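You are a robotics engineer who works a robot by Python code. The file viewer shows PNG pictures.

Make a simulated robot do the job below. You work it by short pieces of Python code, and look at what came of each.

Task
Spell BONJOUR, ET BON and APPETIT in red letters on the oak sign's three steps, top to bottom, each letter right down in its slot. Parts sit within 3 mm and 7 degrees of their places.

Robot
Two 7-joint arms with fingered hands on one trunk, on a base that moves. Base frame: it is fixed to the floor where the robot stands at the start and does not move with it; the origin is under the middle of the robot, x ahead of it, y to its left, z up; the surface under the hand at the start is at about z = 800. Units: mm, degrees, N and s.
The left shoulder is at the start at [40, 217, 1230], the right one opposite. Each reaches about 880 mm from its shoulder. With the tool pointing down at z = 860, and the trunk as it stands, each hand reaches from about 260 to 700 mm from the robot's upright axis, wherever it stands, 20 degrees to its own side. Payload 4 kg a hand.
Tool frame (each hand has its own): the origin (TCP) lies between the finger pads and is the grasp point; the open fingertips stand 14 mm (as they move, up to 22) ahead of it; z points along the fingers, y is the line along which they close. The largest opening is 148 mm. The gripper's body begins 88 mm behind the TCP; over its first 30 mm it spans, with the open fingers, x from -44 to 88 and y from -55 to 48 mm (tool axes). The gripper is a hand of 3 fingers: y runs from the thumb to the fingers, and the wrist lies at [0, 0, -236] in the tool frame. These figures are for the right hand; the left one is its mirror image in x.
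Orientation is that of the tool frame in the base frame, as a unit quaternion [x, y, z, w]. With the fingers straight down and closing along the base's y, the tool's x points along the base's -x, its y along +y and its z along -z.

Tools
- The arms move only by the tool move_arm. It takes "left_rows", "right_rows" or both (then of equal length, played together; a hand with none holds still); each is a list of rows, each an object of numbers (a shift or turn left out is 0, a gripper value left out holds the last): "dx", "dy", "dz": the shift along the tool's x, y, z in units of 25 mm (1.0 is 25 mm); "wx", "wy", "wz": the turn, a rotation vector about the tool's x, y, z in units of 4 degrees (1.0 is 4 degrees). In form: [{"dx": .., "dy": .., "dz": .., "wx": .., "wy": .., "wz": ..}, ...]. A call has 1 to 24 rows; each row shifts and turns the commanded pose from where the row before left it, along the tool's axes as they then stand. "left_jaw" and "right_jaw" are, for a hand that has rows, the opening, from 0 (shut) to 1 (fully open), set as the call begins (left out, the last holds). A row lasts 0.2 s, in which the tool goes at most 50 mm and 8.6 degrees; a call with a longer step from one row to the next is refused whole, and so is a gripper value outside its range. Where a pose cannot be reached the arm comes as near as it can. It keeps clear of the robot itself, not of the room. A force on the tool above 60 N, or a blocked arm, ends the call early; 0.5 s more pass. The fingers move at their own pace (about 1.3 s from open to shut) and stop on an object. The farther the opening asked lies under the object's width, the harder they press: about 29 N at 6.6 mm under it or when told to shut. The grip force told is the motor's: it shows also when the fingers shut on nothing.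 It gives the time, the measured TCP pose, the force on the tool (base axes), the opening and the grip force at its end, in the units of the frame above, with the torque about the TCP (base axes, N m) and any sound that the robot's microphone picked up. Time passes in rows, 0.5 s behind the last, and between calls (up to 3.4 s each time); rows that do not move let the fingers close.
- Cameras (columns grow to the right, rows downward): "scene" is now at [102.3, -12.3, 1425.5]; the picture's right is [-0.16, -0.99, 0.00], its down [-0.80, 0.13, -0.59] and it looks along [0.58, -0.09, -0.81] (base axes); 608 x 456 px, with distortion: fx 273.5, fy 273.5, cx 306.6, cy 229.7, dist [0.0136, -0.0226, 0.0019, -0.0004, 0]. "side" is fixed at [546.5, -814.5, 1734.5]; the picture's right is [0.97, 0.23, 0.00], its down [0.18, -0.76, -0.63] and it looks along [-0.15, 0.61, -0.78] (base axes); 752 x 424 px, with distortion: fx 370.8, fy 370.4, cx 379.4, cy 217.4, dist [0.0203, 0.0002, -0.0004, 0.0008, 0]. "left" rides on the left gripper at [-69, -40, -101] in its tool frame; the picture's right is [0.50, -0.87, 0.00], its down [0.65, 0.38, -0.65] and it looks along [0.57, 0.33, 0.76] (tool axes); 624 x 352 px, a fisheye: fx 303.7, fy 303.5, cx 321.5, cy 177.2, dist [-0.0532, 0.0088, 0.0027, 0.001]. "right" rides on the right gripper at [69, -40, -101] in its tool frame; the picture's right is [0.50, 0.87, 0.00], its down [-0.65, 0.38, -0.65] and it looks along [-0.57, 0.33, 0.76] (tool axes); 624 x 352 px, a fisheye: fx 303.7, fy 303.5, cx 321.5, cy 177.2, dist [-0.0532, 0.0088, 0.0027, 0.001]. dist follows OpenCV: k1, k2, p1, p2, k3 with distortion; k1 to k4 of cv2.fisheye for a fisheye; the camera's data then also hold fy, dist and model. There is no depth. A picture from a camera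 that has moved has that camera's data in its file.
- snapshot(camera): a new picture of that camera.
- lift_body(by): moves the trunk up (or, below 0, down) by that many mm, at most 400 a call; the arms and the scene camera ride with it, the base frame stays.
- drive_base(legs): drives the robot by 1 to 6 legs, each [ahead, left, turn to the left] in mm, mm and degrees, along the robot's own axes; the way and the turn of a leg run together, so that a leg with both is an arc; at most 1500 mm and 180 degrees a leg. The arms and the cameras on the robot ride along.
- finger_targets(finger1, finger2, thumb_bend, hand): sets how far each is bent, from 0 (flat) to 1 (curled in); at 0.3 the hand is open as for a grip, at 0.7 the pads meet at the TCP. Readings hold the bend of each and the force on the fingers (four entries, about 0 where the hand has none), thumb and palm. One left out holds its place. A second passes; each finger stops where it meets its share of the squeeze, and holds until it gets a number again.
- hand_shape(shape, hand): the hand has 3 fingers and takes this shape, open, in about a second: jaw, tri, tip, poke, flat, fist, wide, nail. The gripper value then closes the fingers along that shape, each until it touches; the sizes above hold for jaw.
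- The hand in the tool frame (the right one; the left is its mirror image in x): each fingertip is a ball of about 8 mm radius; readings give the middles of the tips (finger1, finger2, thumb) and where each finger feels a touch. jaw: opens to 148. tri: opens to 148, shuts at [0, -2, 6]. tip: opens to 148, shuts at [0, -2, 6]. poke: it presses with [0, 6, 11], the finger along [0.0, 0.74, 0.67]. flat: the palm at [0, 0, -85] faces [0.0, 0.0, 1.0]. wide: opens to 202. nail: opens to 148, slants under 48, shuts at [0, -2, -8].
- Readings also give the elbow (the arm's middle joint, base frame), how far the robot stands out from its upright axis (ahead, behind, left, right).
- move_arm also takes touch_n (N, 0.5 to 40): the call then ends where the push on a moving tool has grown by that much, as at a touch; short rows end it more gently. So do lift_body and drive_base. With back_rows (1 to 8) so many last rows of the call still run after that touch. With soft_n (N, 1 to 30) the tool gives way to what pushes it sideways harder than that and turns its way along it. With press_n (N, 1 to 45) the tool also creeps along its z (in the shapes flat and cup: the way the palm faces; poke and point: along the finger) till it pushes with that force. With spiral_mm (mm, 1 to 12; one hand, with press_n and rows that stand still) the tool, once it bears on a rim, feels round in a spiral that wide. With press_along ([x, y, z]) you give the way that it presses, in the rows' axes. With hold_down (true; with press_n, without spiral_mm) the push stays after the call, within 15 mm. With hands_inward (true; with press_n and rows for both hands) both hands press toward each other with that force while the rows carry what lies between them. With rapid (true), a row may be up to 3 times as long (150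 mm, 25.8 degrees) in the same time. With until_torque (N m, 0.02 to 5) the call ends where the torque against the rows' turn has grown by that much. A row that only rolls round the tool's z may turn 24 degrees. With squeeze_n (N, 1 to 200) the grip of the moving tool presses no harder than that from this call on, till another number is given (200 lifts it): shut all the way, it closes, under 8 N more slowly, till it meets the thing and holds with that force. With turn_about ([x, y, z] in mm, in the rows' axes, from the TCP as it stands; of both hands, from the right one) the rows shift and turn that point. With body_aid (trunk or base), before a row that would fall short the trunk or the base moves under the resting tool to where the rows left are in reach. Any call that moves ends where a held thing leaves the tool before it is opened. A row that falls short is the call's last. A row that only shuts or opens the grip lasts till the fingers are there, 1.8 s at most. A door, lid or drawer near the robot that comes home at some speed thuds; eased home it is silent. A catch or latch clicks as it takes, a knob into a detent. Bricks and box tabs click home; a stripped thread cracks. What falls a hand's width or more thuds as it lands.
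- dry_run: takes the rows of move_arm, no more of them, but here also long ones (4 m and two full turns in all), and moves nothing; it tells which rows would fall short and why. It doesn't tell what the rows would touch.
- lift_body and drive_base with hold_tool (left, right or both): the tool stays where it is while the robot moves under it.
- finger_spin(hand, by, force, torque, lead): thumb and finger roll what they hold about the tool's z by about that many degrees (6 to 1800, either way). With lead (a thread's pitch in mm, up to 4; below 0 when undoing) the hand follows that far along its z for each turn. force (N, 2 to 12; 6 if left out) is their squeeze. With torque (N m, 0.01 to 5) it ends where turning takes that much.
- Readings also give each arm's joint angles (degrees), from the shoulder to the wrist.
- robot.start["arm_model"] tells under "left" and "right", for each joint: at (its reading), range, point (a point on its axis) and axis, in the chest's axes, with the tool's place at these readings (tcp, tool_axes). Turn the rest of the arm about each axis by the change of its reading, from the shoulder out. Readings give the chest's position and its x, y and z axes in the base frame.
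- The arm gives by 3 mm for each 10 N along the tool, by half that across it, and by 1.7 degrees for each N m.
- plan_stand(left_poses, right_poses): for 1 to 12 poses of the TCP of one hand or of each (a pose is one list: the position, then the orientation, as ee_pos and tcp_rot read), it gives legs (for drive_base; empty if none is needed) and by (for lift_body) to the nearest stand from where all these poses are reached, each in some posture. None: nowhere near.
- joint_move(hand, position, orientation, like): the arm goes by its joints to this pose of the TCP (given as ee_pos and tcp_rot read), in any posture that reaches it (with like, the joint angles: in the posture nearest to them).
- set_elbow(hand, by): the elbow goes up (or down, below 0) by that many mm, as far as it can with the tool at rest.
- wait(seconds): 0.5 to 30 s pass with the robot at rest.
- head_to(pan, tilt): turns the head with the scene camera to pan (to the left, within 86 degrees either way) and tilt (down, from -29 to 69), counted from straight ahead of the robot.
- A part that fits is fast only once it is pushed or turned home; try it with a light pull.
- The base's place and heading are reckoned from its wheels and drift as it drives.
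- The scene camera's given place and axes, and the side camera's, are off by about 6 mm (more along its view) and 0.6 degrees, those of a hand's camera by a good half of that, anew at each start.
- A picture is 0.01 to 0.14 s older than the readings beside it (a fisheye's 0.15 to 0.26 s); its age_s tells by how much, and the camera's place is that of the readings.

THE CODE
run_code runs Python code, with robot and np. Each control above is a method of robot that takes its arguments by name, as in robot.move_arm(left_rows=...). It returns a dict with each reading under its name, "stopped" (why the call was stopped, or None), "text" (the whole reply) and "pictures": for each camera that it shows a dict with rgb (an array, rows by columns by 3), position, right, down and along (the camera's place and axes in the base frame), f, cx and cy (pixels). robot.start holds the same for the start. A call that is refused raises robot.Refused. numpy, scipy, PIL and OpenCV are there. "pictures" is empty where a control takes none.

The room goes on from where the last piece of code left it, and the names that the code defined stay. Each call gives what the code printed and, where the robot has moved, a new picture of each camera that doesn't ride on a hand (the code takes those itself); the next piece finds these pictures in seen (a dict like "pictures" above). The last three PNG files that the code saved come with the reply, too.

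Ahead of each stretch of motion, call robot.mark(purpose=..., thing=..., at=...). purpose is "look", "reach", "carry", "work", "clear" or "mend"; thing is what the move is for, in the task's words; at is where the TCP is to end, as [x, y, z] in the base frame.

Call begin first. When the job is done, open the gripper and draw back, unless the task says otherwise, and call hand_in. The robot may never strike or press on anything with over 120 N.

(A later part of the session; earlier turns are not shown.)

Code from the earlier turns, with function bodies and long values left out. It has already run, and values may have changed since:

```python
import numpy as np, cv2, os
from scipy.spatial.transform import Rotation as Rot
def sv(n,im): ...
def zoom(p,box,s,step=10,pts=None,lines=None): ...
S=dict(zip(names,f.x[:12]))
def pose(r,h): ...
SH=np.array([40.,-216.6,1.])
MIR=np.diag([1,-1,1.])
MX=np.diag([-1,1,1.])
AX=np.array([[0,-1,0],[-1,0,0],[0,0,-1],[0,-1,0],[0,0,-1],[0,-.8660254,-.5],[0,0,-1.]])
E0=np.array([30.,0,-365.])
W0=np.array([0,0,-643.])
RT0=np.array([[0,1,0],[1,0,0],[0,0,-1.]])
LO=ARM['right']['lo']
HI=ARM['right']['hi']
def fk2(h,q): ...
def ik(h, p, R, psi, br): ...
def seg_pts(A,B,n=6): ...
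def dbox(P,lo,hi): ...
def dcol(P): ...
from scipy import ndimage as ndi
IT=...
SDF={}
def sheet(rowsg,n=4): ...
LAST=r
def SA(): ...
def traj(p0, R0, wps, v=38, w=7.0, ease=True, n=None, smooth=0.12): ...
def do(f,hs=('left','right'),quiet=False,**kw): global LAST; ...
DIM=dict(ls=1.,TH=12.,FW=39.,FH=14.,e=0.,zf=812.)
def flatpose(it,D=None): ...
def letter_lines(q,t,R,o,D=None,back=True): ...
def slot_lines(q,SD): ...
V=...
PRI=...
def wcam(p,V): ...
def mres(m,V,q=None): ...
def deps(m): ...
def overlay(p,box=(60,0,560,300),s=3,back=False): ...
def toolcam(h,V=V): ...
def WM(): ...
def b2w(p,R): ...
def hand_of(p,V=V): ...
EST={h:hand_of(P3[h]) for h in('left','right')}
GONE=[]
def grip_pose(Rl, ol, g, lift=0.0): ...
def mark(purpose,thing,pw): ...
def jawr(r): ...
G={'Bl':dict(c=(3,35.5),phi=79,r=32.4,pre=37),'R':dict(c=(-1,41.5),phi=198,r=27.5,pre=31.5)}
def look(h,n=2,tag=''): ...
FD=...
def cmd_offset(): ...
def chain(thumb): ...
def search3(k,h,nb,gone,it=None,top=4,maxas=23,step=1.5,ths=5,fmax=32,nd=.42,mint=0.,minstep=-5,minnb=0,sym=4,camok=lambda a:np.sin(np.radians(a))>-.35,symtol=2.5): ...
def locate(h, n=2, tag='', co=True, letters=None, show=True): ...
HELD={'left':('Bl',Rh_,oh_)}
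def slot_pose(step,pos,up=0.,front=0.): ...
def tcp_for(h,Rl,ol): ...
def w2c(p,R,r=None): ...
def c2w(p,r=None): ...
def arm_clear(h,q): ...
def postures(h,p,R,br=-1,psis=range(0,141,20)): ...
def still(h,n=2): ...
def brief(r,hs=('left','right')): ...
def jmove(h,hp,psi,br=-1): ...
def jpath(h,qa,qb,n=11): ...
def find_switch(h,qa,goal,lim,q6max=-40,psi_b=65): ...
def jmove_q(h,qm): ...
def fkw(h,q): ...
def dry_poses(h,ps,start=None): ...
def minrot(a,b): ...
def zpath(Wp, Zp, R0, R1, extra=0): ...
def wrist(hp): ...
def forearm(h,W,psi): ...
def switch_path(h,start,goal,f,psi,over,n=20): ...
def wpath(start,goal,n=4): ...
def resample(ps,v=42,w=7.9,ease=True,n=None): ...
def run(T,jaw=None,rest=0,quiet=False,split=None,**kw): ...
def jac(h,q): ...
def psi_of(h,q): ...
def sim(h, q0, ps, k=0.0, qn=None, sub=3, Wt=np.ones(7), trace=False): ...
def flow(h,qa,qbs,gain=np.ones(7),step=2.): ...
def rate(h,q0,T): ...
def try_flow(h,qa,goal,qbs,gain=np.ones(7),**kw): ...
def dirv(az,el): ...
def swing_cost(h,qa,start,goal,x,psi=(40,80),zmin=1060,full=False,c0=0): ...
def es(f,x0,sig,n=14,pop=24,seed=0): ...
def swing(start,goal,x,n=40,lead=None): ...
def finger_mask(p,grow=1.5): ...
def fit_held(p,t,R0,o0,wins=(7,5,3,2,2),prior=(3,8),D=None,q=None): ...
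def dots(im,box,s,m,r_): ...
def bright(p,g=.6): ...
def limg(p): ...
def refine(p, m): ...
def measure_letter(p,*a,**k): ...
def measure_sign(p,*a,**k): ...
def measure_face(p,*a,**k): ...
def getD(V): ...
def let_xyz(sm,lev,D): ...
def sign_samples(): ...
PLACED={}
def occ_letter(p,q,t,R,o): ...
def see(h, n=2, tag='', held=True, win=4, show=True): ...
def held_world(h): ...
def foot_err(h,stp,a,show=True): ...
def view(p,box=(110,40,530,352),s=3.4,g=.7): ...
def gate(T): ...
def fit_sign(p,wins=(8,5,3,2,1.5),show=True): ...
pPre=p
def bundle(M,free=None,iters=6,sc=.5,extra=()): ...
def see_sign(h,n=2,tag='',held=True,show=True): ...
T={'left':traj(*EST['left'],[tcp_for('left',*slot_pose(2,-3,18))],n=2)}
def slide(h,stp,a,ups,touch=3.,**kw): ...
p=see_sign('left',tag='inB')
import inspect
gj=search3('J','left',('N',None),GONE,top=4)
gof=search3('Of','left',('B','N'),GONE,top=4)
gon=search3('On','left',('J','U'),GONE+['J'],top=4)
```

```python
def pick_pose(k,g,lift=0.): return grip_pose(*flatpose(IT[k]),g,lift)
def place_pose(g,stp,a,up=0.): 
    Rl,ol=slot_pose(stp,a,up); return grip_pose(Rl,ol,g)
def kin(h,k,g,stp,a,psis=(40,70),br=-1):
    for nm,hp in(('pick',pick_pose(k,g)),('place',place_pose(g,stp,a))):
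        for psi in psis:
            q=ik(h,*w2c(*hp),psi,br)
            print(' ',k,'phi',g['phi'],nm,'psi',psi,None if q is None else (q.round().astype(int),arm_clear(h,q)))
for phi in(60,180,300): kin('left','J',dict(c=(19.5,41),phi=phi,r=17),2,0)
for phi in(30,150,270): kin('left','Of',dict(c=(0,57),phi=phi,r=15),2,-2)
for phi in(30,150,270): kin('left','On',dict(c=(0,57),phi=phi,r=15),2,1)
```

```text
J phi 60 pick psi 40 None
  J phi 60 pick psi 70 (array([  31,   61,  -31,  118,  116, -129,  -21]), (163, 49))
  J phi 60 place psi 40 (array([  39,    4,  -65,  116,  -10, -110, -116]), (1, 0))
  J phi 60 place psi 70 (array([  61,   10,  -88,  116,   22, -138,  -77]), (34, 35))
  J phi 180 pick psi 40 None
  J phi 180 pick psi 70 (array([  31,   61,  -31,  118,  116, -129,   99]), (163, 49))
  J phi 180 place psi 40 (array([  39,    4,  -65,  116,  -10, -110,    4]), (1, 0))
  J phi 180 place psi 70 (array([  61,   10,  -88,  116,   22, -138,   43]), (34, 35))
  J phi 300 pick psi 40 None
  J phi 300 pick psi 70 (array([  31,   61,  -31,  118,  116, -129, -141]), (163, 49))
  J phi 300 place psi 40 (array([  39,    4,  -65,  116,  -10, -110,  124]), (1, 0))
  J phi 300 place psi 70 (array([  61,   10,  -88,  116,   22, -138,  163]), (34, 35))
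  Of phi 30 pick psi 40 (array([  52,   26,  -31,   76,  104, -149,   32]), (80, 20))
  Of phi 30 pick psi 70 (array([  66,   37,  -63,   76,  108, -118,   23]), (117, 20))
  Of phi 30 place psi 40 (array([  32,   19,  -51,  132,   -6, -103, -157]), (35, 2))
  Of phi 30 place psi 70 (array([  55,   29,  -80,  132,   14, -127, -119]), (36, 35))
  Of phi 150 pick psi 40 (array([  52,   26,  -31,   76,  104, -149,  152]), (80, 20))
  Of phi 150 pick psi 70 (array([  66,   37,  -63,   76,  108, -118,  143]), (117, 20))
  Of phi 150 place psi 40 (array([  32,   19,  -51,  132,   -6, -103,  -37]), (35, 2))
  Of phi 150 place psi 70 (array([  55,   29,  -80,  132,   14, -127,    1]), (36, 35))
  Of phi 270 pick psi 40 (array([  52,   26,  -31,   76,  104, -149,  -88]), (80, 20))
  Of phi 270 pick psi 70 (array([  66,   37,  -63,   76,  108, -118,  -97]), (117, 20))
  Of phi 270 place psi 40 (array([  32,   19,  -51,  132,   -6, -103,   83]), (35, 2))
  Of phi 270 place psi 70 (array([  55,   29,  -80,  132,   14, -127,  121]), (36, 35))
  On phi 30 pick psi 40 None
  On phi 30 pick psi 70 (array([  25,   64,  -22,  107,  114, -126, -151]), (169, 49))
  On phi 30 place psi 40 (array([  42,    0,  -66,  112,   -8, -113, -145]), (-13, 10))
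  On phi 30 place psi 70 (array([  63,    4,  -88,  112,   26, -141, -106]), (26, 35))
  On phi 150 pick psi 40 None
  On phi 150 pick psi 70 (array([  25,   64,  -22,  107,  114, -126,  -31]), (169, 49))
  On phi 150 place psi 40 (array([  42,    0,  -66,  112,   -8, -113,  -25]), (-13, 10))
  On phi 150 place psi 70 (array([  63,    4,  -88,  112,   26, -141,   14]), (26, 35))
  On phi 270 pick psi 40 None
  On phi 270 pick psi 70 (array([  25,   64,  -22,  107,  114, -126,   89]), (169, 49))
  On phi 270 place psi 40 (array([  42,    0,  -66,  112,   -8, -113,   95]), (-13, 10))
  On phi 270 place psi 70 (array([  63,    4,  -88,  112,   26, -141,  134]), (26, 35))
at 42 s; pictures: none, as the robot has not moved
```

```python
def hand_pts(h,r):
    r=np.broadcast_to(r,3); P=[];Rr=[]
    for i in range(3):
        dr,dn,rho=chain(i==2); d=FD[h][i]
        X=(r[i]+dr)[:,None]*d+np.c_[0*dn,0*dn,6-dn]; base=42*d+[0,0,-90.]
        Y=X[-1]+(base-X[-1])*np.array([.33,.66,1])[:,None]; P+=[X,Y]; Rr+=[rho,[13,14,15]]
    P.append(np.array([[0,0,-112.],[0,0,-160],[0,0,-200],[-69 if h=='left' else 69,-40,-106]])); Rr.append([50,48,50,26])
    return np.vstack(P),np.concatenate(Rr)
def let_dist(t,R,o,X):
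    L=(X-o)@R; far=np.hypot(L[:,0],L[:,1]-24)-44; s=np.where(far<25,SDF[t](np.clip(L[:,:2],[-69,-45],[69,93])),far); e=np.maximum(L[:,2],-DIM['TH']-L[:,2])
    return np.hypot(np.maximum(s,0),np.maximum(e,0))+np.minimum(np.maximum(s,e),0)
def world_dist(X,skip=()):
    zt=S['z0']; ds={'table':dbox(X,[-550,-112,zt-40],[555,500,zt+2])}
    ds['sign']=np.minimum.reduce([dbox(X,[-194,60*i,zt],[194,180,zt+S['h1']+S['dh']*i]) for i in range(3)])
    for kk,(k,R,o) in PLACED.items():
        if k not in skip: ds['@'+k]=let_dist(IT[k][0],R,o,X)
    for k in IT:
        if k in GONE or k in skip: continue
        R,o=flatpose(IT[k])
        if X[:,2].min()<900 and np.linalg.norm(X-o,axis=1).min()<150: ds[k]=let_dist(IT[k][0],R,o,X)
    return ds
def hand_clear(h,hp,r,held=False,skip=()):
    P,rr=hand_pts(h,r)
    if held:
        k,R,o=HELD[h]; L=np.array([(x,y,n) for x in(-20,0,20) for y in(-13.6,25,60) for n in(0,-14.)]); P=np.vstack([P,L@R.T+o]); rr=np.r_[rr,np.zeros(len(L))]
    X=hp[0]+P@hp[1].T; ds=world_dist(X,skip); k=min(ds,key=lambda k:(ds[k]-rr).min())
    return round(float((ds[k]-rr).min()),1),k
def report_path(h,T,r,held=False,every=1):
    q0=np.array(LAST[h+'_joint angles']); off=fkw(h,q0)[0]-EST[h][0]; Q=sim(h,q0,[(p_+off,R) for p_,R in T],trace=True)
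    for i,(hp,q) in enumerate(zip(T,Q)):
        if i%every==0 or i==len(T)-1: print(i,hp[0].round().astype(int),'z',hp[1][:,2].round(2),q.round().astype(int),'psi',round(psi_of(h,q)),'arm',arm_clear(h,q),'hand',hand_clear(h,hp,r,held),'err',round(float(np.linalg.norm(fkw(h,q)[0]-off-hp[0]))))
    return Q
Rw,ow=held_world('left'); PLACED[(2,-3)]=('Bl',Rw,ow); print(Rw,ow)
G['J']=dict(c=(19.5,42),phi=60,r=16.8,pre=24)
h='left'; s0=EST[h]; goal=pick_pose('J',G['J'],55)
p1=(s0[0]+[0,-26,2],s0[1])
ps=[s0,p1]+wpath(p1,goal,6)
T=resample(ps); Q=report_path(h,T,30)
```

```text
[[ 1.   -0.   -0.01]
 [-0.01 -0.02 -1.  ]
 [-0.    1.   -0.02]] [-152.3   134.65  961.58]
0 [-154  111 1009] z [0.01 1.   0.04] [  31   33  -56  139   -6 -102  -93] psi 53 arm (21, 31) hand (9.0, '@Bl') err 0
1 [-173  107  999] z [-0.03  1.   -0.02] [  29   33  -52  141   -2 -105  -92] psi 51 arm (19, 32) hand (13.0, '@Bl') err 0
2 [-202  113  984] z [-0.09  0.99 -0.11] [  26   33  -46  141    5 -109  -90] psi 49 arm (33, 36) hand (-1.7, 'sign') err 0
3 [-230  118  969] z [-0.14  0.97 -0.21] [  24   33  -39  141   14 -112  -87] psi 46 arm (48, 39) hand (-5.6, 'sign') err 0
4 [-254  117  953] z [-0.19  0.93 -0.31] [  22   32  -32  140   22 -117  -85] psi 42 arm (61, 42) hand (9.5, 'sign') err 0
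5 [-278  115  937] z [-0.23  0.88 -0.41] [  20   30  -25  140   30 -122  -84] psi 39 arm (78, 44) hand (28.9, 'sign') err 0
6 [-298  110  922] z [-0.25  0.83 -0.5 ] [  19   27  -18  139   38 -129  -81] psi 34 arm (80, 43) hand (38.9, 'sign') err 0
7 [-316  102  908] z [-0.27  0.76 -0.59] [  19   24  -11  138   47 -137  -79] psi 27 arm (70, 41) hand (49.5, 'sign') err 1
8 [-333   94  895] z [-0.27  0.68 -0.68] [  19   19   -3  136   56 -147  -77] psi 19 arm (57, 35) hand (50.8, 'E2') err 1
9 [-345   82  885] z [-0.27  0.6  -0.76] [  21    9    7  135   65 -162  -74] psi 6 arm (31, 23) hand (41.7, 'E2') err 1
10 [-357   70  876] z [-0.25  0.51 -0.82] [  28   -7   24  133   50 -163  -97] psi -17 arm (-19, 2) hand (36.3, 'E2') err 1
11 [-364   57  870] z [-0.22  0.41 -0.88] [  36  -15   35  131   38 -163 -110] psi -31 arm (-37, 8) hand (38.2, 'J') err 1
12 [-370   42  866] z [-0.18  0.32 -0.93] [  43  -18   44  129   28 -162 -118] psi -40 arm (-42, 34) hand (31.8, 'J') err 1
13 [-375   28  864] z [-0.14  0.22 -0.97] [  49  -19   50  126   21 -164 -120] psi -46 arm (-32, 60) hand (27.4, 'J') err 1
14 [-375   14  867] z [-0.08  0.12 -0.99] [  55  -19   56  124   12 -164 -123] psi -52 arm (-18, 79) hand (33.3, 'J') err 1
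15 [-376    2  870] z [-0.03  0.04 -1.  ] [  59  -19   60  122    5 -163 -125] psi -56 arm (-7, 78) hand (40.9, 'J') err 1
16 [-376   -4  872] z [-0. -0. -1.] [  61  -18   62  120    2 -164 -124] psi -58 arm (-1, 78) hand (43.5, 'J') err 1
at 42 s; pictures: none, as the robot has not moved
```

```python
def report_q(h,qa,qb,r,held=False,n=12,show=True):
    out=[]
    for s in np.arange(n+1)/n:
        q=qa+(qb-qa)*s; hp=fkw(h,q); hc=hand_clear(h,hp,r,held); ac=arm_clear(h,q); out.append((hc[0],*ac,hp[0][2]))
        if show: print(round(s,2),hp[0].round().astype(int),'z',hp[1][:,2].round(2),'psi',round(psi_of(h,q)),'arm',ac,'hand',hc)
    return np.array(out)
q0=np.array(LAST['left_joint angles'])
p1=(s0[0]+[0,-24,3],s0[1]); p2=(s0[0]+[-10,-28,40],s0[1])
T=traj(*s0,[p1,p2],v=22,smooth=.1); Q=report_path('left',T,30)
qb=ik('left',*w2c(*goal),72,-1); print(qb)
report_q('left',Q[-1],qb,30);
```

```text
0 [-155  122 1008] z [0.01 1.   0.04] [  32   33  -56  137   -6 -100  -93] psi 54 arm (31, 32) hand (-0.9, '@Bl') err 0
1 [-156  109 1014] z [0.01 1.   0.04] [  32   33  -56  140   -5 -103  -94] psi 53 arm (19, 31) hand (10.3, '@Bl') err 0
2 [-159  104 1025] z [0.01 1.   0.04] [  32   33  -54  142   -3 -105  -95] psi 52 arm (15, 30) hand (15.1, '@Bl') err 0
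3 [-163  102 1040] z [0.01 1.   0.04] [  32   32  -51  144    0 -106  -98] psi 50 arm (17, 29) hand (17.4, '@Bl') err 3
4 [-164  101 1047] z [0.01 1.   0.04] [  28   28  -44  144   -1 -101 -106] psi 44 arm (21, 21) hand (19.5, '@Bl') err 7
[  42.31   65.9   -37.57  120.08  126.37 -132.15  -15.51]
0.0 [-163  107 1047] z [0.01 1.   0.04] psi 44 arm (21, 21) hand (13.9, '@Bl')
0.08 [-170  120 1013] z [ 0.04  0.99 -0.1 ] psi 47 arm (38, 28) hand (1.8, '@Bl')
0.17 [-181  129  980] z [ 0.04  0.97 -0.24] psi 50 arm (55, 36) hand (-7.2, 'sign')
0.25 [-197  132  949] z [ 0.03  0.93 -0.37] psi 53 arm (74, 29) hand (-9.7, 'sign')
0.33 [-216  130  921] z [ 0.02  0.87 -0.5 ] psi 56 arm (92, 27) hand (-9.7, 'sign')
0.42 [-237  124  898] z [-0.01  0.79 -0.62] psi 58 arm (111, 26) hand (-10.3, 'sign')
0.5 [-260  114  878] z [-0.03  0.69 -0.72] psi 61 arm (128, 33) hand (-0.5, 'sign')
0.58 [-284  100  864] z [-0.05  0.59 -0.81] psi 63 arm (136, 47) hand (18.7, 'sign')
0.67 [-306   82  855] z [-0.06  0.47 -0.88] psi 65 arm (144, 66) hand (13.4, 'E2')
0.75 [-328   63  852] z [-0.07  0.35 -0.93] psi 67 arm (152, 77) hand (22.9, 'L')
0.83 [-346   41  853] z [-0.06  0.23 -0.97] psi 69 arm (160, 82) hand (20.3, 'J')
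0.92 [-363   19  860] z [-0.04  0.11 -0.99] psi 71 arm (167, 91) hand (26.4, 'J')
1.0 [-376   -4  872] z [ 0. -0. -1.] psi 72 arm (175, 104) hand (43.5, 'J')
at 42 s; pictures: none, as the robot has not moved
```

```python
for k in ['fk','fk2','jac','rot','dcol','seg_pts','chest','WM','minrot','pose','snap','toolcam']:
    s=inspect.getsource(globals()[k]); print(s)
print(AX,SH,E0,W0,RT0)
import os; print(os.cpu_count())
```

```text
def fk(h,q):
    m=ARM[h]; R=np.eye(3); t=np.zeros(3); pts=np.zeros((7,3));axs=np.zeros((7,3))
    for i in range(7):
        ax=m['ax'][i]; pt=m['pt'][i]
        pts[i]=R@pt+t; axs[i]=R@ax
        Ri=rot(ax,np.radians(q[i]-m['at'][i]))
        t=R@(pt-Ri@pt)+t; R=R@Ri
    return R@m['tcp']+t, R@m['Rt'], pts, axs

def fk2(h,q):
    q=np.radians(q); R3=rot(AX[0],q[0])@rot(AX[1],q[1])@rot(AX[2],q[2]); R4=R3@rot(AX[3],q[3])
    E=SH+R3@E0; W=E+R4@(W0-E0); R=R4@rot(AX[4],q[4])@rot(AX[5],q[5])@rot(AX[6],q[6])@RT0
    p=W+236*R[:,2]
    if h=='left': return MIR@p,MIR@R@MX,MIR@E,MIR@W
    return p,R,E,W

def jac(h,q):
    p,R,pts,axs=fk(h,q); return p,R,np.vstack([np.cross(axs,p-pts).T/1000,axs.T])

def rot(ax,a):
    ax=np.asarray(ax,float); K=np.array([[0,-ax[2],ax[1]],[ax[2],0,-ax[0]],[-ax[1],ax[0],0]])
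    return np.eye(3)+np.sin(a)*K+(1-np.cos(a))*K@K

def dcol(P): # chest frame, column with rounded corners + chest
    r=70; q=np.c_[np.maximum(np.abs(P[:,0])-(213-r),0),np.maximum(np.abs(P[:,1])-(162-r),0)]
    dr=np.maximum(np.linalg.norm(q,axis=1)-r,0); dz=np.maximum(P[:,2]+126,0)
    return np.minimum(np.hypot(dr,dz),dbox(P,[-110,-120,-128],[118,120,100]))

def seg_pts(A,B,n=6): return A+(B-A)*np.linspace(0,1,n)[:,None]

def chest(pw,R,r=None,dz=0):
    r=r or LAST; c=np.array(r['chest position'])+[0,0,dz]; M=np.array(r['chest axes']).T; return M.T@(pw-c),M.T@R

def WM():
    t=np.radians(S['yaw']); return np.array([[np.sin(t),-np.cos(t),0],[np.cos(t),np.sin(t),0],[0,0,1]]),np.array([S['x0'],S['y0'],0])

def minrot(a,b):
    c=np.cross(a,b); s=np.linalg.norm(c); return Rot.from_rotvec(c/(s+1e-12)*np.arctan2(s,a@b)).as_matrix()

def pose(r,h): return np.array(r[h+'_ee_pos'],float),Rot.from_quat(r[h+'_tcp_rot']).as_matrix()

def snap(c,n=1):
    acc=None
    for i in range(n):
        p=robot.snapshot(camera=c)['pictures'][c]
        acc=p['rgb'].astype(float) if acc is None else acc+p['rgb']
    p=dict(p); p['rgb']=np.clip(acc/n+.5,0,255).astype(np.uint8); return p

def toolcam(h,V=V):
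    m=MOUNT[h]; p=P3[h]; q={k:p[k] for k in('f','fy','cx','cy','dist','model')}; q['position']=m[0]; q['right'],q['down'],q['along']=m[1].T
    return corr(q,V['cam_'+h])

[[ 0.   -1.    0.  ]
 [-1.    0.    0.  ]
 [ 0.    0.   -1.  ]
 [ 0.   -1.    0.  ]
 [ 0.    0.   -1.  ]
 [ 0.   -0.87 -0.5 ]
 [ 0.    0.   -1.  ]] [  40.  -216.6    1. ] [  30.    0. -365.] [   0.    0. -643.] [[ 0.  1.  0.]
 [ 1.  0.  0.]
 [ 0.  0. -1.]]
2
at 42 s; pictures: none, as the robot has not moved
```

```python
_K=[np.array([[0,-a[2],a[1]],[a[2],0,-a[0]],[-a[1],a[0],0]]) for a in AX]; _K2=[k@k for k in _K]
def bfk(q):
    s,c=np.sin(q),1-np.cos(q); R=np.broadcast_to(np.eye(3),(len(q),3,3)); ax=[]
    for i in range(7):
        ax.append(R@AX[i]); R=R@(np.eye(3)+s[:,i,None,None]*_K[i]+c[:,i,None,None]*_K2[i])
        if i==2: E=SH+R@E0
        if i==3: W=E+R@(W0-E0)
    R=R@RT0; return W+236*R[:,:,2],R,np.stack(ax,1),E,W
def blog(M):
    v=.5*np.stack([M[...,2,1]-M[...,1,2],M[...,0,2]-M[...,2,0],M[...,1,0]-M[...,0,1]],-1); s=np.linalg.norm(v,axis=-1); c=.5*(np.trace(M,axis1=-2,axis2=-1)-1)
    return v*(np.arctan2(s,c)/(s+1e-12))[...,None]
def bsim(q0,P,R,its=2):
    # P,R: (B,n,..) in the chest frame of a right arm
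    B,n=P.shape[:2]; q=np.tile(np.radians(q0),(B,1)); Q=[];Es=[];Ws=[];er=[]; lo,hi=np.radians(LO),np.radians(HI); Wt=P-236*R[...,2]
    for i in range(n):
        for it in range(its):
            p,Rq,ax,E,W=bfk(q); J=np.zeros((B,6,7)); J[:,3:]=ax.transpose(0,2,1)
            J[:,:3,:3]=np.cross(ax[:,:3],(W-SH)[:,None]).transpose(0,2,1)/1000; J[:,:3,3]=np.cross(ax[:,3],W-E)/1000
            e=np.c_[(Wt[:,i]-W)/1000,blog(R[:,i]@Rq.transpose(0,2,1))]
            dq=(J.transpose(0,2,1)@np.linalg.solve(J@J.transpose(0,2,1)+1e-5*np.eye(6),e[...,None]))[...,0]
            q=np.clip(q+np.clip(dq,-.35,.35),lo,hi)
        Q.append(q);Es.append(E);Ws.append(W);er.append(np.linalg.norm(e[:,:3],axis=1)*1000+np.linalg.norm(e[:,3:],axis=1)*200)
    return np.degrees(np.stack(Q,1)),np.stack(Es,1),np.stack(Ws,1),np.stack(er,1)
def bbox(P,lo,hi):
    d=np.maximum(np.array(lo)-P,P-np.array(hi)); return np.sqrt((np.maximum(d,0)**2).sum(-1))+np.minimum(d.max(-1),0)
def boxes():
    zt=S['z0']; Bx=[([-550,-112,zt-40],[555,500,zt+2]),([-550,-70,zt],[-220,280,zt+16]),([220,-85,zt],[550,280,zt+16])]+[([-194,60*i,zt],[194,180,zt+S['h1']+S['dh']*i]) for i in range(3)]
    for (stp,a) in PLACED:
        o=slot_pose(stp,a)[1]; Bx.append((o+[-20,0,0],o+[20,14,60]))
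    return Bx
def other_pts(h):
    o='left' if h=='right' else 'right'; q=np.array(LAST[o+'_joint angles']); p,R,E,W=fk2(o,q); hp=fkw(o,q)
    return np.vstack([hp[0]+np.array([0,-50,-110,-170])[:,None]*hp[1][:,2],c2w(seg_pts(W,E,5))]),np.r_[45,70,95,60,60,55,55,58,68]
def base_path(A,Bp,ss,extra):
    za,zb=A[1][:,2],Bp[1][:,2]; rv=Rot.from_matrix(minrot(za,zb)).as_rotvec(); Rs=Rot.from_rotvec(ss[:,None]*rv).as_matrix()@A[1]
    tw=Rot.from_matrix(Rs[-1].T@Bp[1]).as_rotvec()[2]+2*np.pi*extra
    return Rs@Rot.from_rotvec(ss[:,None]*[0,0,tw]).as_matrix(),np.degrees(tw)
def make_paths(X,A,Bp,extra,n=28):
    ss=np.linspace(0,1,n+1); Rb,tw=base_path(A,Bp,ss,extra); Wa,Wb=wrist(A),wrist(Bp); K=X.shape[1]//6
    Bs=np.stack([np.sin(np.pi*(k+1)*ss) for k in range(K)],1); O=Bs@X.reshape(len(X),K,6)
    R=Rot.from_rotvec(np.radians(O[...,3:]).reshape(-1,3)).as_matrix().reshape(len(X),n+1,3,3)@Rb
    return Wa+(Wb-Wa)*ss[:,None]+O[...,:3]+236*R[...,2],R
def plan_path(h,lead,goal,r=25,held=False,psi=(55,85),extra=None,q0=None,start=None,K=2,gens=45,pop=64,seed=0,cmin=22,sig0=1.,x0=None,n=28,wpsi=.25,tail=None,show=True):
    start=start or EST[h]; q0=np.array(LAST[h+'_joint angles']) if q0 is None else q0; off=fkw(h,q0)[0]-start[0]
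    A=lead[-1] if lead else start; qa=sim(h,q0,[(p_+off,R) for p_,R in lead],sub=4) if lead else q0
    M,o=WM(); Ca=np.array(LAST['chest axes']); Mc=Ca@M.T; tc=Ca@(o-np.array(LAST['chest position'])); mir=MIR if h=='left' else np.eye(3); mx=MX if h=='left' else np.eye(3)
    HP,rr=hand_pts(h,r); sel=np.r_[[j+13*i for i in range(3) for j in(0,3,5,7,9,11)],39,40,41,42]; HP,rr=HP[sel],rr[sel]
    if held:
        k,R_,o_=HELD[h]; L=np.array([(x,y,-7.) for x in(-15,15) for y in(-8,24,55)]); HP=np.vstack([HP,L@R_.T+o_]); rr=np.r_[rr,[8.5]*6]
    Bx=boxes(); OP,orr=other_pts(h); ss=np.linspace(0,1,n+1); rad=np.r_[55,58,68,58,50,50,60,60]
    def hclr(P,R):
        Xh=P[...,None,:]+HP@R.swapaxes(-1,-2); return (np.minimum.reduce([bbox(Xh,*b) for b in Bx])-rr).min(-1)
    c0,c1=hclr(A[0],A[1]),hclr(*goal); need=np.minimum(cmin,np.minimum(c0-1+ss*90,c1-1+(1-ss)*90))
    def ev(X,extra,full=False):
        P,R=make_paths(X,A,goal,extra,n); Pc=((P+off)@Mc.T+tc)@mir; Rc=mir@Mc@R@mx
        Q,E,W,er=bsim(qa,Pc,Rc); dP=np.diff(P,axis=1); dl=np.linalg.norm(dP,axis=-1); da=np.degrees(np.linalg.norm(blog(R[:,1:]@R[:,:-1].swapaxes(-1,-2)),axis=-1)); dq=np.abs(np.diff(Q,axis=1))
        rows=np.maximum(np.maximum(dl/42,da/7.9),dq.max(-1)/17).sum(1)
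        Pa=np.concatenate([SH+(E-SH)[:,:,None]*np.array([.6,.8,1])[:,None],E[:,:,None]+(W-E)[:,:,None]*np.array([.2,.4,.6,.8,1])[:,None]],2)
        cc=(dcol(Pa.reshape(-1,3)).reshape(Pa.shape[:3])-rad).min(-1); Pw=(Pa@mir-tc)@Mc
        ct=(np.minimum.reduce([bbox(Pw,*b) for b in Bx[:6]])-rad).min(-1); hc=hclr(P,R)
        Ph=np.concatenate([P[:,:,None]+np.array([0,-110.])[:,None]*R[:,:,None,:,2],Pw[:,:,5:]],2); co=(np.linalg.norm(Ph[:,:,:,None]-OP,axis=-1)-orr-np.array([50,90,55,55,60])[:,None]).min((-1,-2))
        nW=W[:,-1]-SH; nW/=np.linalg.norm(nW,axis=1,keepdims=True); dn=np.array([0,0,-1.])+nW*nW[:,2:]; dn/=np.linalg.norm(dn,axis=1,keepdims=True); e=E[:,-1]-SH
        pf=np.degrees(np.arctan2((e*np.cross(dn,nW)).sum(1),(e*dn).sum(1))); mg=np.minimum(Q-LO,HI-Q); mg[...,3]+=5; mg[...,5]-=4; pos=lambda a:np.maximum(a,0)
        mg0=np.minimum(mg[:,:1]+np.arange(n+1)[:,None]*1.,8)
        terms=dict(rows=rows,len=dl.sum(1)/70,joints=np.linalg.norm(dq,axis=-1).sum(1)/80,psi=wpsi*(pos(psi[0]-pf)+pos(pf-psi[1])),br=40*(Q[:,-1,5]>0)+.2*pos(Q[:,-1,5]),err=.3*pos(er[:,1:].max(1)-25),hand=.7*pos(need-hc).max(1),
          col=.4*pos(np.minimum(cc[:,:1]+ss*60,5)-cc).max(1),tab=.5*pos(np.minimum(ct[:,:1]+ss*60,22)-ct).max(1),oth=.3*pos(np.minimum(co[:,:1]+ss*60,15)-co).max(1),lim=.7*pos(mg0-mg).max((1,2)),bend=.02*(np.diff(dP,axis=1)**2).sum((1,2))/10)
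        c=sum(terms.values())
        return (c,terms,P,R,Q,pf,hc) if full else c
    if extra is None:
        qg=next((q for q in(ik(h,*w2c(*goal),p_,-1) for p_ in(70,85,55,100)) if q is not None),None); best=[]
        for e in(-1,0,1):
            if abs(base_path(A,goal,ss,e)[1])<400: t=ev(np.zeros((1,6*K)),e,True); best.append((t[0][0]+(0 if qg is None else .1*abs(t[4][0,-1,6]-qg[6])),e))
        extra=min(best)[1]
    rng=np.random.default_rng(seed); m=np.zeros(6*K) if x0 is None else np.r_[x0,np.zeros(6*K-len(x0))]; D=np.concatenate([np.array([35,35,35,10,10,10])/(k+1) for k in range(K)])*sig0; C=np.diag(D**2); best=(ev(m[None],extra)[0],m); mu=pop//5; wg=np.log(mu+.5)-np.log(np.arange(1,mu+1)); wg/=wg.sum()
    for g in range(gens):
        Xs=m+rng.normal(size=(pop,len(m)))@np.linalg.cholesky(C+1e-6*np.eye(len(m))).T; cs=ev(Xs,extra); o_=np.argsort(cs)[:mu]
        if cs[o_[0]]<best[0]: best=(cs[o_[0]],Xs[o_[0]])
        d=Xs[o_]-m; C=.7*C+.3*(d.T*wg)@d; m=wg@Xs[o_]
    c,terms,P,R,Q,pf,hc=ev(best[1][None],extra,True)
    if show: print('cost %.1f'%c[0],{k:round(float(v[0]),1) for k,v in terms.items() if v[0]>.05},'psi %.0f'%pf[0],'extra',extra,'q',Q[0,-1].round().astype(int),'x',best[1].round().astype(int))
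    return dict(c=c[0],x=best[1],ps=[start]+list(lead[:-1] if lead else [])+[(p_,R_) for p_,R_ in zip(P[0],R[0])][0 if lead else 1:]+list(tail or []),q=Q[0,-1],extra=extra)
def smooth_rows(ps,v=42,w=7.9,sg=.45,slow0=0,slow1=0):
    Dn=resample(ps,v=v/10,w=w/10,ease=False); Dn=[ps[0]]+Dn; q=Rot.from_matrix([a[1] for a in Dn]).as_quat()
    for i in range(1,len(q)):
        if q[i]@q[i-1]<0: q[i]=-q[i]
    X=np.c_[[a[0] for a in Dn],q]; k=min(len(X)-1,40); Xp=np.vstack([2*X[0]-X[k:0:-1],X,2*X[-1]-X[-2:-k-2:-1]]); Y=ndi.gaussian_filter1d(Xp,sg*10,axis=0)[k:-k]; Y[0],Y[-1]=X[0],X[-1]
    return resample([(y[:3],Rot.from_quat(y[3:]).as_matrix()) for y in Y],v=v,w=w)
import time; t0=time.time()
pl=plan_path('left',[(s0[0]+[0,-22,2],s0[1])],goal,r=30); print(time.time()-t0)
T=smooth_rows(pl['ps']); report_path('left',T,30);
```

```text
cost 23.8 {'rows': 14.7, 'len': 4.4, 'joints': 2.5, 'lim': 2.1, 'bend': 0.1} psi 68 extra 0 q [  38   63  -31  120  130 -140  -11] x [ -9 -45  -3   7   8   2   8 -21 -22   9   1  -2]
5.607655763626099
0 [-159  112 1005] z [0.02 1.   0.03] [  31   34  -56  139   -6 -101  -92] psi 54 arm (23, 34) hand (8.0, '@Bl') err 0
1 [-181   91  992] z [ 0.02  1.   -0.02] [  26   37  -52  144   -3 -102  -88] psi 54 arm (13, 47) hand (20.4, 'sign') err 0
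2 [-208   84  974] z [ 0.    0.99 -0.12] [ 17  35 -39 144   1 -96 -93] psi 48 arm (28, 58) hand (22.9, 'sign') err 11
3 [-231   84  958] z [-0.02  0.97 -0.22] [  10   28  -24  144   11  -94 -103] psi 36 arm (44, 54) hand (25.4, 'sign') err 15
4 [-252   84  943] z [-0.05  0.94 -0.33] [   8   21  -13  144   21  -99 -109] psi 26 arm (60, 58) hand (30.3, 'sign') err 14
5 [-271   82  930] z [-0.07  0.9  -0.43] [   9   16   -4  144   32 -109 -110] psi 19 arm (49, 66) hand (32.4, 'sign') err 11
6 [-288   80  917] z [-0.09  0.84 -0.53] [  11   12    3  144   42 -122 -107] psi 12 arm (37, 69) hand (40.0, 'sign') err 6
7 [-304   75  906] z [-0.11  0.78 -0.62] [  15    7    9  144   53 -138 -101] psi 4 arm (23, 55) hand (48.1, 'sign') err 1
8 [-317   69  897] z [-0.12  0.7  -0.71] [  20    0   17  142   63 -155  -96] psi -6 arm (5, 32) hand (52.0, 'E2') err 1
9 [-330   61  890] z [-0.12  0.61 -0.78] [  33  -18   36  140   49 -160 -120] psi -33 arm (-52, 10) hand (48.7, 'E2') err 1
10 [-340   51  884] z [-0.12  0.52 -0.85] [  41  -21   44  137   40 -162 -126] psi -42 arm (-53, 30) hand (46.3, 'J') err 1
11 [-349   41  880] z [-0.11  0.42 -0.9 ] [  47  -22   49  134   32 -164 -129] psi -47 arm (-40, 55) hand (41.8, 'J') err 1
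12 [-357   30  878] z [-0.09  0.32 -0.94] [  51  -22   53  131   23 -163 -131] psi -51 arm (-28, 76) hand (38.7, 'J') err 1
13 [-363   19  876] z [-0.07  0.22 -0.97] [  55  -21   57  128   15 -163 -131] psi -54 arm (-18, 84) hand (39.2, 'J') err 1
14 [-369    9  874] z [-0.04  0.12 -0.99] [  58  -20   59  125    9 -164 -128] psi -56 arm (-10, 80) hand (41.0, 'J') err 1
15 [-373    0  873] z [-0.01  0.04 -1.  ] [  60  -19   61  122    4 -164 -126] psi -57 arm (-4, 79) hand (43.9, 'J') err 1
16 [-376   -4  872] z [ 0.  0. -1.] [  61  -18   62  120    2 -164 -124] psi -58 arm (-1, 78) hand (43.5, 'J') err 1
at 42 s; pictures: none, as the robot has not moved
```

```python
src=inspect.getsource(bsim).replace("q=np.clip(q+np.clip(dq,-.35,.35),lo,hi)","q=q+np.clip(dq,-.35,.35)")
import linecache
def redef(src,name):
    fn='<redef %s %d>'%(name,len(linecache.cache)); linecache.cache[fn]=(len(src),None,src.splitlines(True),fn); exec(compile(src,fn,'exec'),globals())
redef(src,'bsim')
redef(inspect.getsource(plan_path).replace("lim=.7*pos(mg0-mg).max((1,2))","lim=2.*pos(mg0-mg).max((1,2))"),'plan_path')
for seed in(0,1):
    pl=plan_path('left',[(s0[0]+[0,-19,2],s0[1])],goal,r=30,seed=seed,gens=70,K=3)
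T=smooth_rows(pl['ps']); report_path('left',T,30);
```

```text
cost 23.3 {'rows': 15.8, 'len': 4.7, 'joints': 2.7, 'bend': 0.1} psi 70 extra 0 q [  40   65  -34  120  129 -136  -13] x [-21 -53 -36  19   5   8  -8  -3 -32   8  -3   1   2  -5   1   3   0   0]
cost 22.9 {'rows': 15.4, 'len': 4.7, 'joints': 2.7, 'bend': 0.1} psi 71 extra 0 q [  42   66  -36  120  127 -134  -15] x [-15 -45 -30  15   4   4 -12 -16 -44   6  -3  -1   2 -11  -6   2   0  -1]
0 [-160  113 1004] z [0.02 1.   0.05] [  31   34  -56  139   -8 -100  -91] psi 54 arm (24, 35) hand (6.8, '@Bl') err 0
1 [-181   93  987] z [0.02 1.   0.05] [ 25  39 -56 141 -13 -96 -84] psi 57 arm (15, 53) hand (15.3, 'sign') err 0
2 [-211   84  964] z [0.01 1.   0.02] [ 19  44 -53 141 -16 -92 -74] psi 61 arm (23, 52) hand (21.7, 'sign') err 0
3 [-238   87  945] z [-0.01  1.   -0.06] [ 16  47 -48 141 -10 -90 -69] psi 64 arm (40, 51) hand (23.4, 'sign') err 0
4 [-260   93  932] z [-0.04  0.99 -0.16] [ 15  49 -43 141   0 -92 -66] psi 65 arm (59, 54) hand (22.2, 'sign') err 0
5 [-278   99  922] z [-0.06  0.96 -0.27] [ 16  50 -39 141  11 -95 -64] psi 65 arm (76, 60) hand (27.1, 'sign') err 0
6 [-293  102  915] z [-0.08  0.92 -0.38] [  17   50  -34  141   24 -100  -62] psi 63 arm (91, 68) hand (37.4, 'sign') err 0
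7 [-306  102  910] z [-0.1   0.87 -0.49] [  19   50  -30  140   37 -106  -60] psi 61 arm (106, 78) hand (48.2, 'sign') err 0
8 [-316   98  907] z [-0.12  0.8  -0.58] [  22   50  -27  140   51 -114  -55] psi 59 arm (120, 87) hand (55.3, 'E2') err 1
9 [-325   90  904] z [-0.12  0.73 -0.68] [  24   51  -25  139   64 -122  -49] psi 58 arm (136, 97) hand (55.5, 'E2') err 1
10 [-332   79  901] z [-0.12  0.64 -0.76] [  28   52  -25  138   78 -129  -41] psi 58 arm (142, 106) hand (54.7, 'E2') err 1
11 [-338   66  897] z [-0.11  0.55 -0.83] [  31   55  -26  136   89 -133  -33] psi 60 arm (149, 115) hand (55.2, 'E2') err 1
12 [-344   51  892] z [-0.1   0.45 -0.89] [  34   58  -28  134   98 -134  -27] psi 63 arm (156, 116) hand (55.0, 'J') err 1
13 [-351   37  887] z [-0.08  0.35 -0.93] [  36   60  -30  132  106 -133  -23] psi 65 arm (162, 114) hand (47.6, 'J') err 1
14 [-358   24  881] z [-0.06  0.25 -0.97] [  38   62  -31  129  113 -133  -20] psi 67 arm (166, 112) hand (43.0, 'J') err 1
15 [-366   12  876] z [-0.03  0.14 -0.99] [  39   64  -33  125  119 -132  -18] psi 69 arm (170, 109) hand (41.4, 'J') err 1
16 [-372    1  873] z [-0.01  0.05 -1.  ] [  41   65  -35  122  124 -133  -16] psi 71 arm (173, 108) hand (43.6, 'J') err 1
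17 [-376   -4  872] z [ 0.  0. -1.] [  42   66  -37  120  127 -133  -15] psi 72 arm (175, 107) hand (43.5, 'J') err 1
at 42 s; pictures: none, as the robot has not moved
```

```python
h='left'; s0=EST[h]
T={h:[s0,(s0[0]+[0,-7,.3],s0[1]),(s0[0]+[0,-16,1],s0[1]),(s0[0]+[0,-20,1.5],s0[1])]}
mark('clear','letter B',T[h][-1][0]); r=run(T,jaw={h:jawr(30)},rest=1)
del HELD['left']
p=look('left'); q=wcam(p,V); k,R,o=PLACED[(2,-3)]
sv('a.png',zoom(bright(p,.7),(110,0,530,352),3,0,lines=letter_lines(q,'B',*slot_pose(2,-3),back=False)))
```

```text
t 44.0 stopped: None | chest z 1149.0
  left abz [-156.6  110.7 1010.6] F [0.4, -0.2, 0.2] gap 44.9 grip 0.1 q [  31   33  -56  140   -6 -102  -94] elbow [-415. -169.  885.]
     ff [0. 0. 0.] tips [[-25.5, 14.1, 6.9], [25.8, 14.6, 4.9], [-0.2, -29.9, 4.6]] touch None
at 44 s; pictures: scene, side, a.png
```

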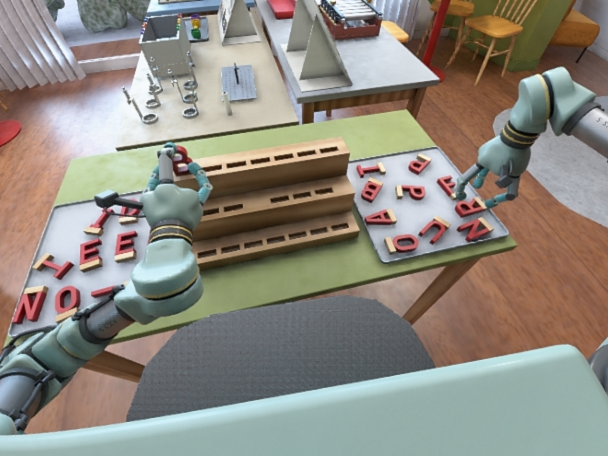

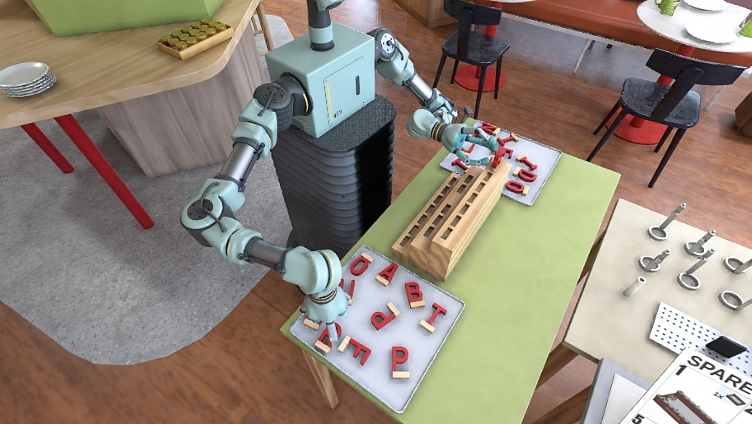

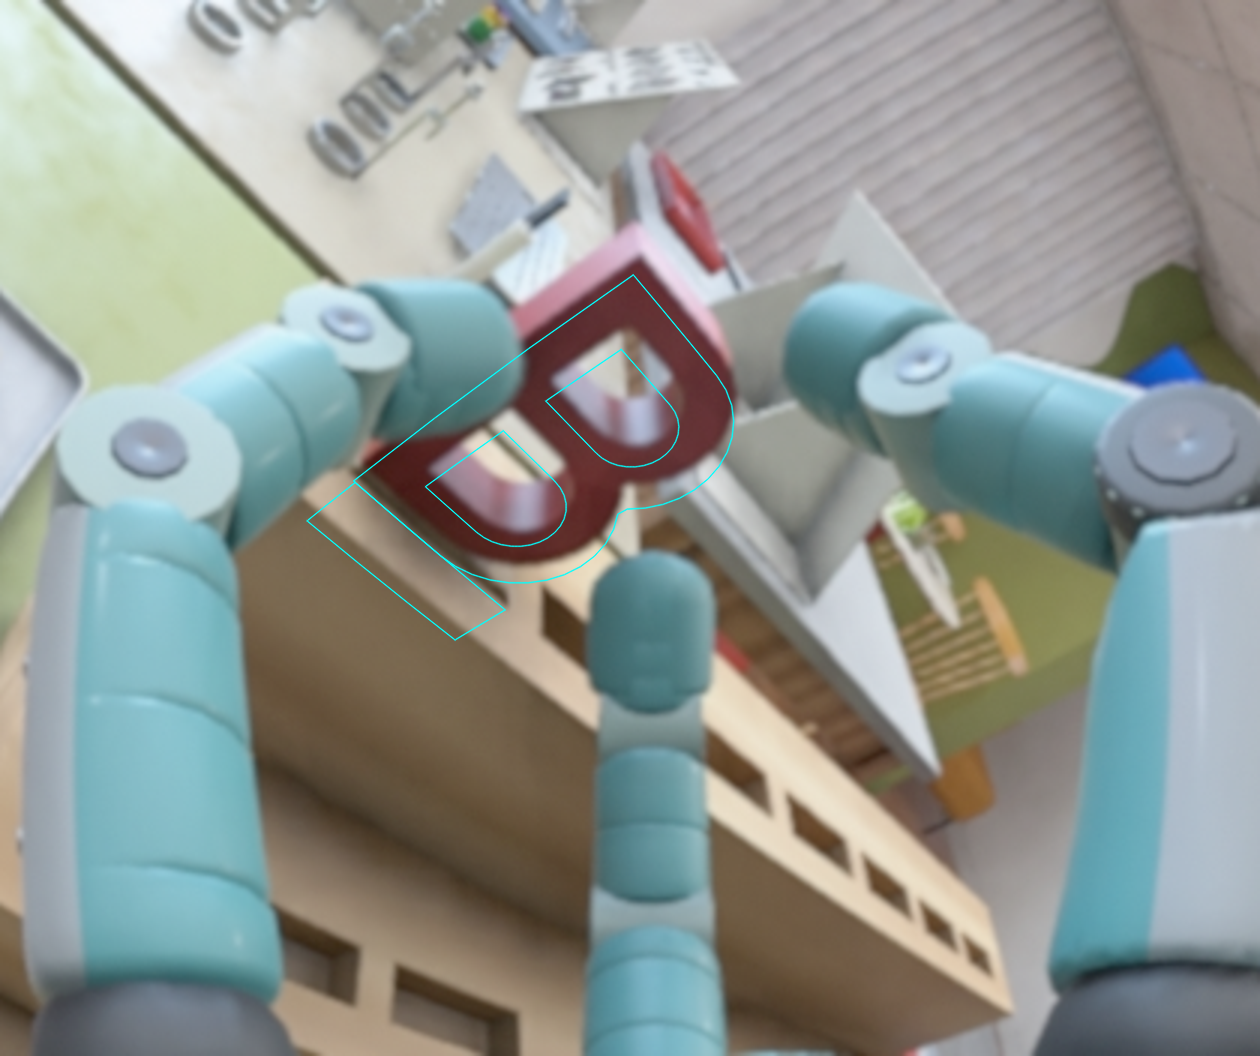

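```python
def check_placed(p,stp,a,fit=True,pri=(5,.6)):
    k,R,o=PLACED[(stp,a)]; p['occ']=finger_mask(p); occ0=p['occ'].copy()
    if fit:
        p['pri']=[pri[0]]*3+[pri[1]]*3; q=wcam(p,V)
        for (k_,R_,o_) in PLACED.values(): occ_letter(p,q,IT[k_][0],R_,o_)
        fit_sign(p,wins=(12,8,5,3,2,1.5),show=False); p['occ']=occ0
    q=wcam(p,V); R2,o2,m,r_=fit_held(p,IT[k][0],R,o,q=q,wins=(8,5,3,2,2),prior=(2,4)); R0,o0=slot_pose(stp,a)
    print(' placed',k,'pts',len(r_),'res',np.median(np.abs(r_)).round(2),'offset',(o2-o0).round(1),'tilt',np.degrees(Rot.from_matrix(R2@R0.T).as_rotvec()).round(1),'pic',V['pic%d'%p['id']].round(1))
    return zoom(bright(p,.7),(110,0,530,352),3,0,lines=[L for L in slot_lines(q,S) if np.abs(L-300).max()<900]+letter_lines(q,IT[k][0],R0,o0,back=False))
sv('a.png',check_placed(p,2,-3))
```

```text
placed Bl pts 176 res 0.25 offset [0.9 2.2 1.1] tilt [-2.1 -0.2 -0.1] pic [0.  1.8 1.3 0.1 0.  0. ]
at 44 s; pictures: a.png
```

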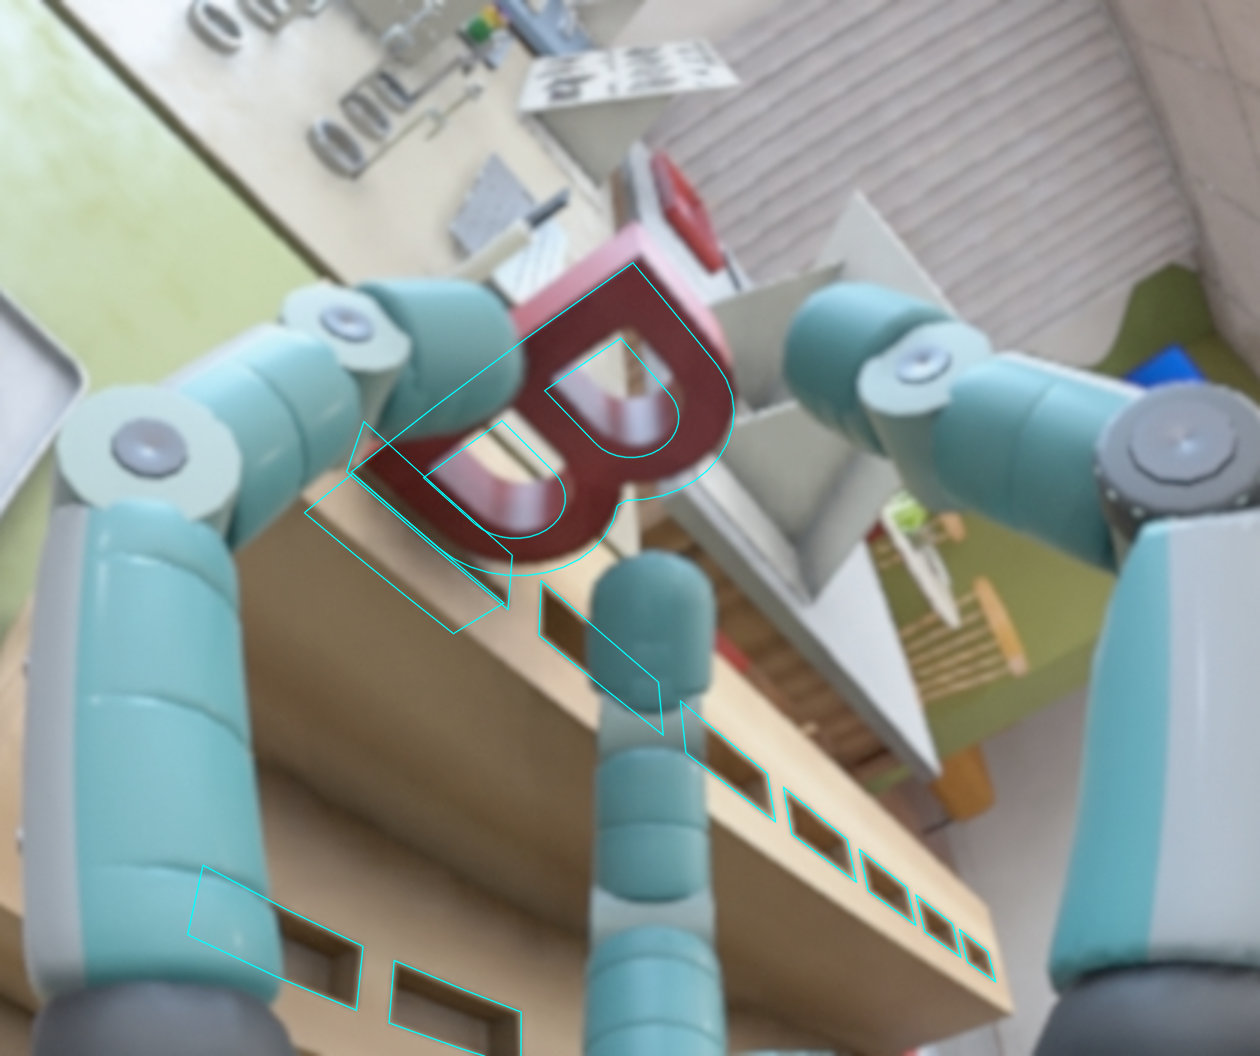

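```python
PLACED[(2,-3)]=('Bl',*slot_pose(2,-3,.8,-1))
h='left'; goal=pick_pose('J',G['J'],50)
pl=plan_path(h,[],goal,r=27,gens=70,K=3,x0=pl['x'],sig0=.5)
T=smooth_rows(pl['ps']); report_path(h,T,27,every=2); gate({h:T})
mark('reach','letter J',goal[0]); r=run({h:T},jaw={h:jawr(G['J']['pre'])},rest=2)
```

```text
cost 22.8 {'rows': 15.3, 'len': 4.7, 'joints': 2.6, 'bend': 0.1} psi 71 extra 0 q [  41   65  -36  120  127 -133  -15] x [ -8 -62 -43  20   8   2   4  -4 -36   5  -3   1   6 -13  -3   1   0  -1]
0 [-165   99  998] z [0.01 1.   0.05] [  28   35  -56  140  -10 -101  -89] psi 54 arm (12, 38) hand (18.2, 'sign') err 0
2 [-221   84  954] z [-0.04  1.   -0.02] [ 17  42 -50 141 -13 -95 -73] psi 59 arm (22, 51) hand (21.0, 'sign') err 0
4 [-276   98  926] z [-0.09  0.97 -0.23] [ 15  48 -39 141   8 -96 -67] psi 62 arm (67, 59) hand (27.3, 'sign') err 0
6 [-314   97  909] z [-0.12  0.88 -0.46] [  16   51  -29  141   34 -105  -62] psi 62 arm (103, 84) hand (55.0, 'sign') err 0
8 [-337   76  896] z [-0.13  0.74 -0.66] [  19   53  -22  141   60 -118  -52] psi 61 arm (130, 97) hand (50.4, 'E2') err 1
10 [-352   47  885] z [-0.12  0.56 -0.82] [  23   58  -22  139   84 -127  -37] psi 63 arm (154, 101) hand (45.9, 'J') err 1
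12 [-362   22  874] z [-0.08  0.36 -0.93] [  29   62  -26  134  102 -129  -26] psi 67 arm (165, 102) hand (34.5, 'J') err 1
14 [-371    5  867] z [-0.04  0.14 -0.99] [  36   65  -31  127  117 -131  -19] psi 70 arm (171, 101) hand (33.9, 'J') err 1
16 [-376   -4  867] z [ 0.  0. -1.] [  41   66  -36  120  126 -133  -15] psi 72 arm (174, 102) hand (38.2, 'J') err 1
t 49.0 stopped: None | chest z 1149.0
  left abz [-378.8   -2.8  868.5] F [-0.08, 0.06, -0.12] gap 31.1 grip 0.0 q [  40   65  -36  120  126 -133  -15] elbow [-563. -208. 1037.]
     ff [0.1 0.1 0. ] tips [[-21.2, 12.1, 6.7], [20.6, 10.8, 6.6], [-0.8, -24.5, 6.6]] touch None
at 49 s; pictures: scene, side
```

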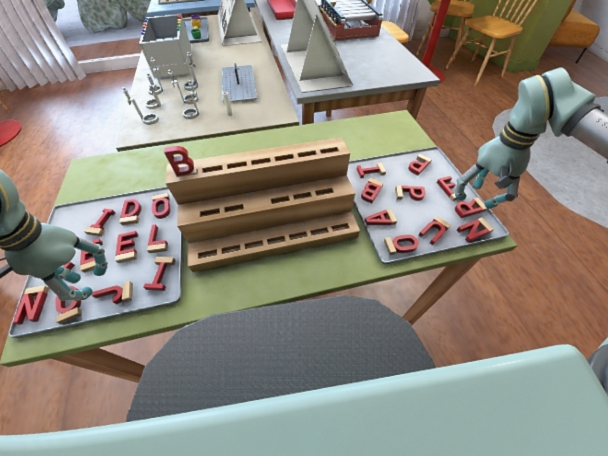

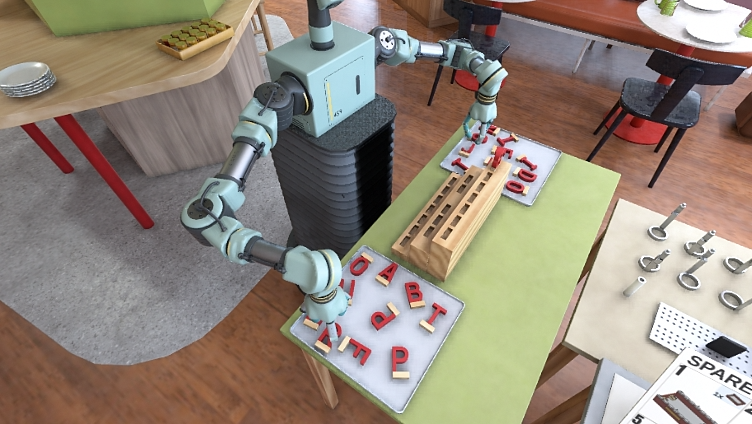

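```python
p=locate('right'); sv('b.png',overlay(p,(100,0,540,352),3))
gr=search3('R','right',(None,None),GONE,top=4,mint=-1,camok=lambda a:True)
gu=search3('U','right',(None,'R'),GONE+['R'],top=4)
gn=search3('Nr','right',(None,None),GONE+['R','U'],top=4,mint=-1)
sv('a.png',sheet([gr,gu,gn]))
for g in gr+gu+gn: print(g['k'],g['c'],g['phi'],g['r'],round(g['cost'],1),round(g['clr'],1),round(g['stp'],1),round(g['sc'],1))
```

```text
locate right [('Tr', 121, 0.21), ('Pf', 57, 0.15), ('Br', 121, 0.13), ('P2', 203, 0.25), ('F', 227, 0.36), ('R', 186, 0.44), ('Nr', 111, 0.27)] 
   pic [-1.22  0.74 -0.39 -0.05 -0.04 -0.01] moved from estimate [ 1.27 -0.05  0.28] [-0.03 -0.09 -0.09]
R [ 1.5 48. ] 190.0 [29.85 30.53 20.37] 10.2 0.4 0.9 30.0
R [-7.5 51. ] 195.0 [21.12 38.9  17.7 ] 11.1 0.7 1.0 30.0
R [-1.5 42. ] 200.0 [28.09 28.4  26.49] 12.4 0.0 2.3 30.0
R [ 9. 45.] 185.0 [37.04 23.25 19.76] 13.1 -0.1 1.2 30.0
U [-10.5  45. ] 180.0 [17.4 15.2 15.2] 7.3 0.7 5.9 18.1
U [-10.5  43.5] 60.0 [15.2 17.4 15.2] 7.3 0.7 4.5 18.1
U [-9. 51.] 60.0 [11.99 18.9  12.2 ] 16.9 0.7 14.3 18.1
U [-9.  52.5] 180.0 [18.9  12.2  11.49] 23.6 0.7 15.8 18.1
at 49 s; pictures: b.png, a.png
```

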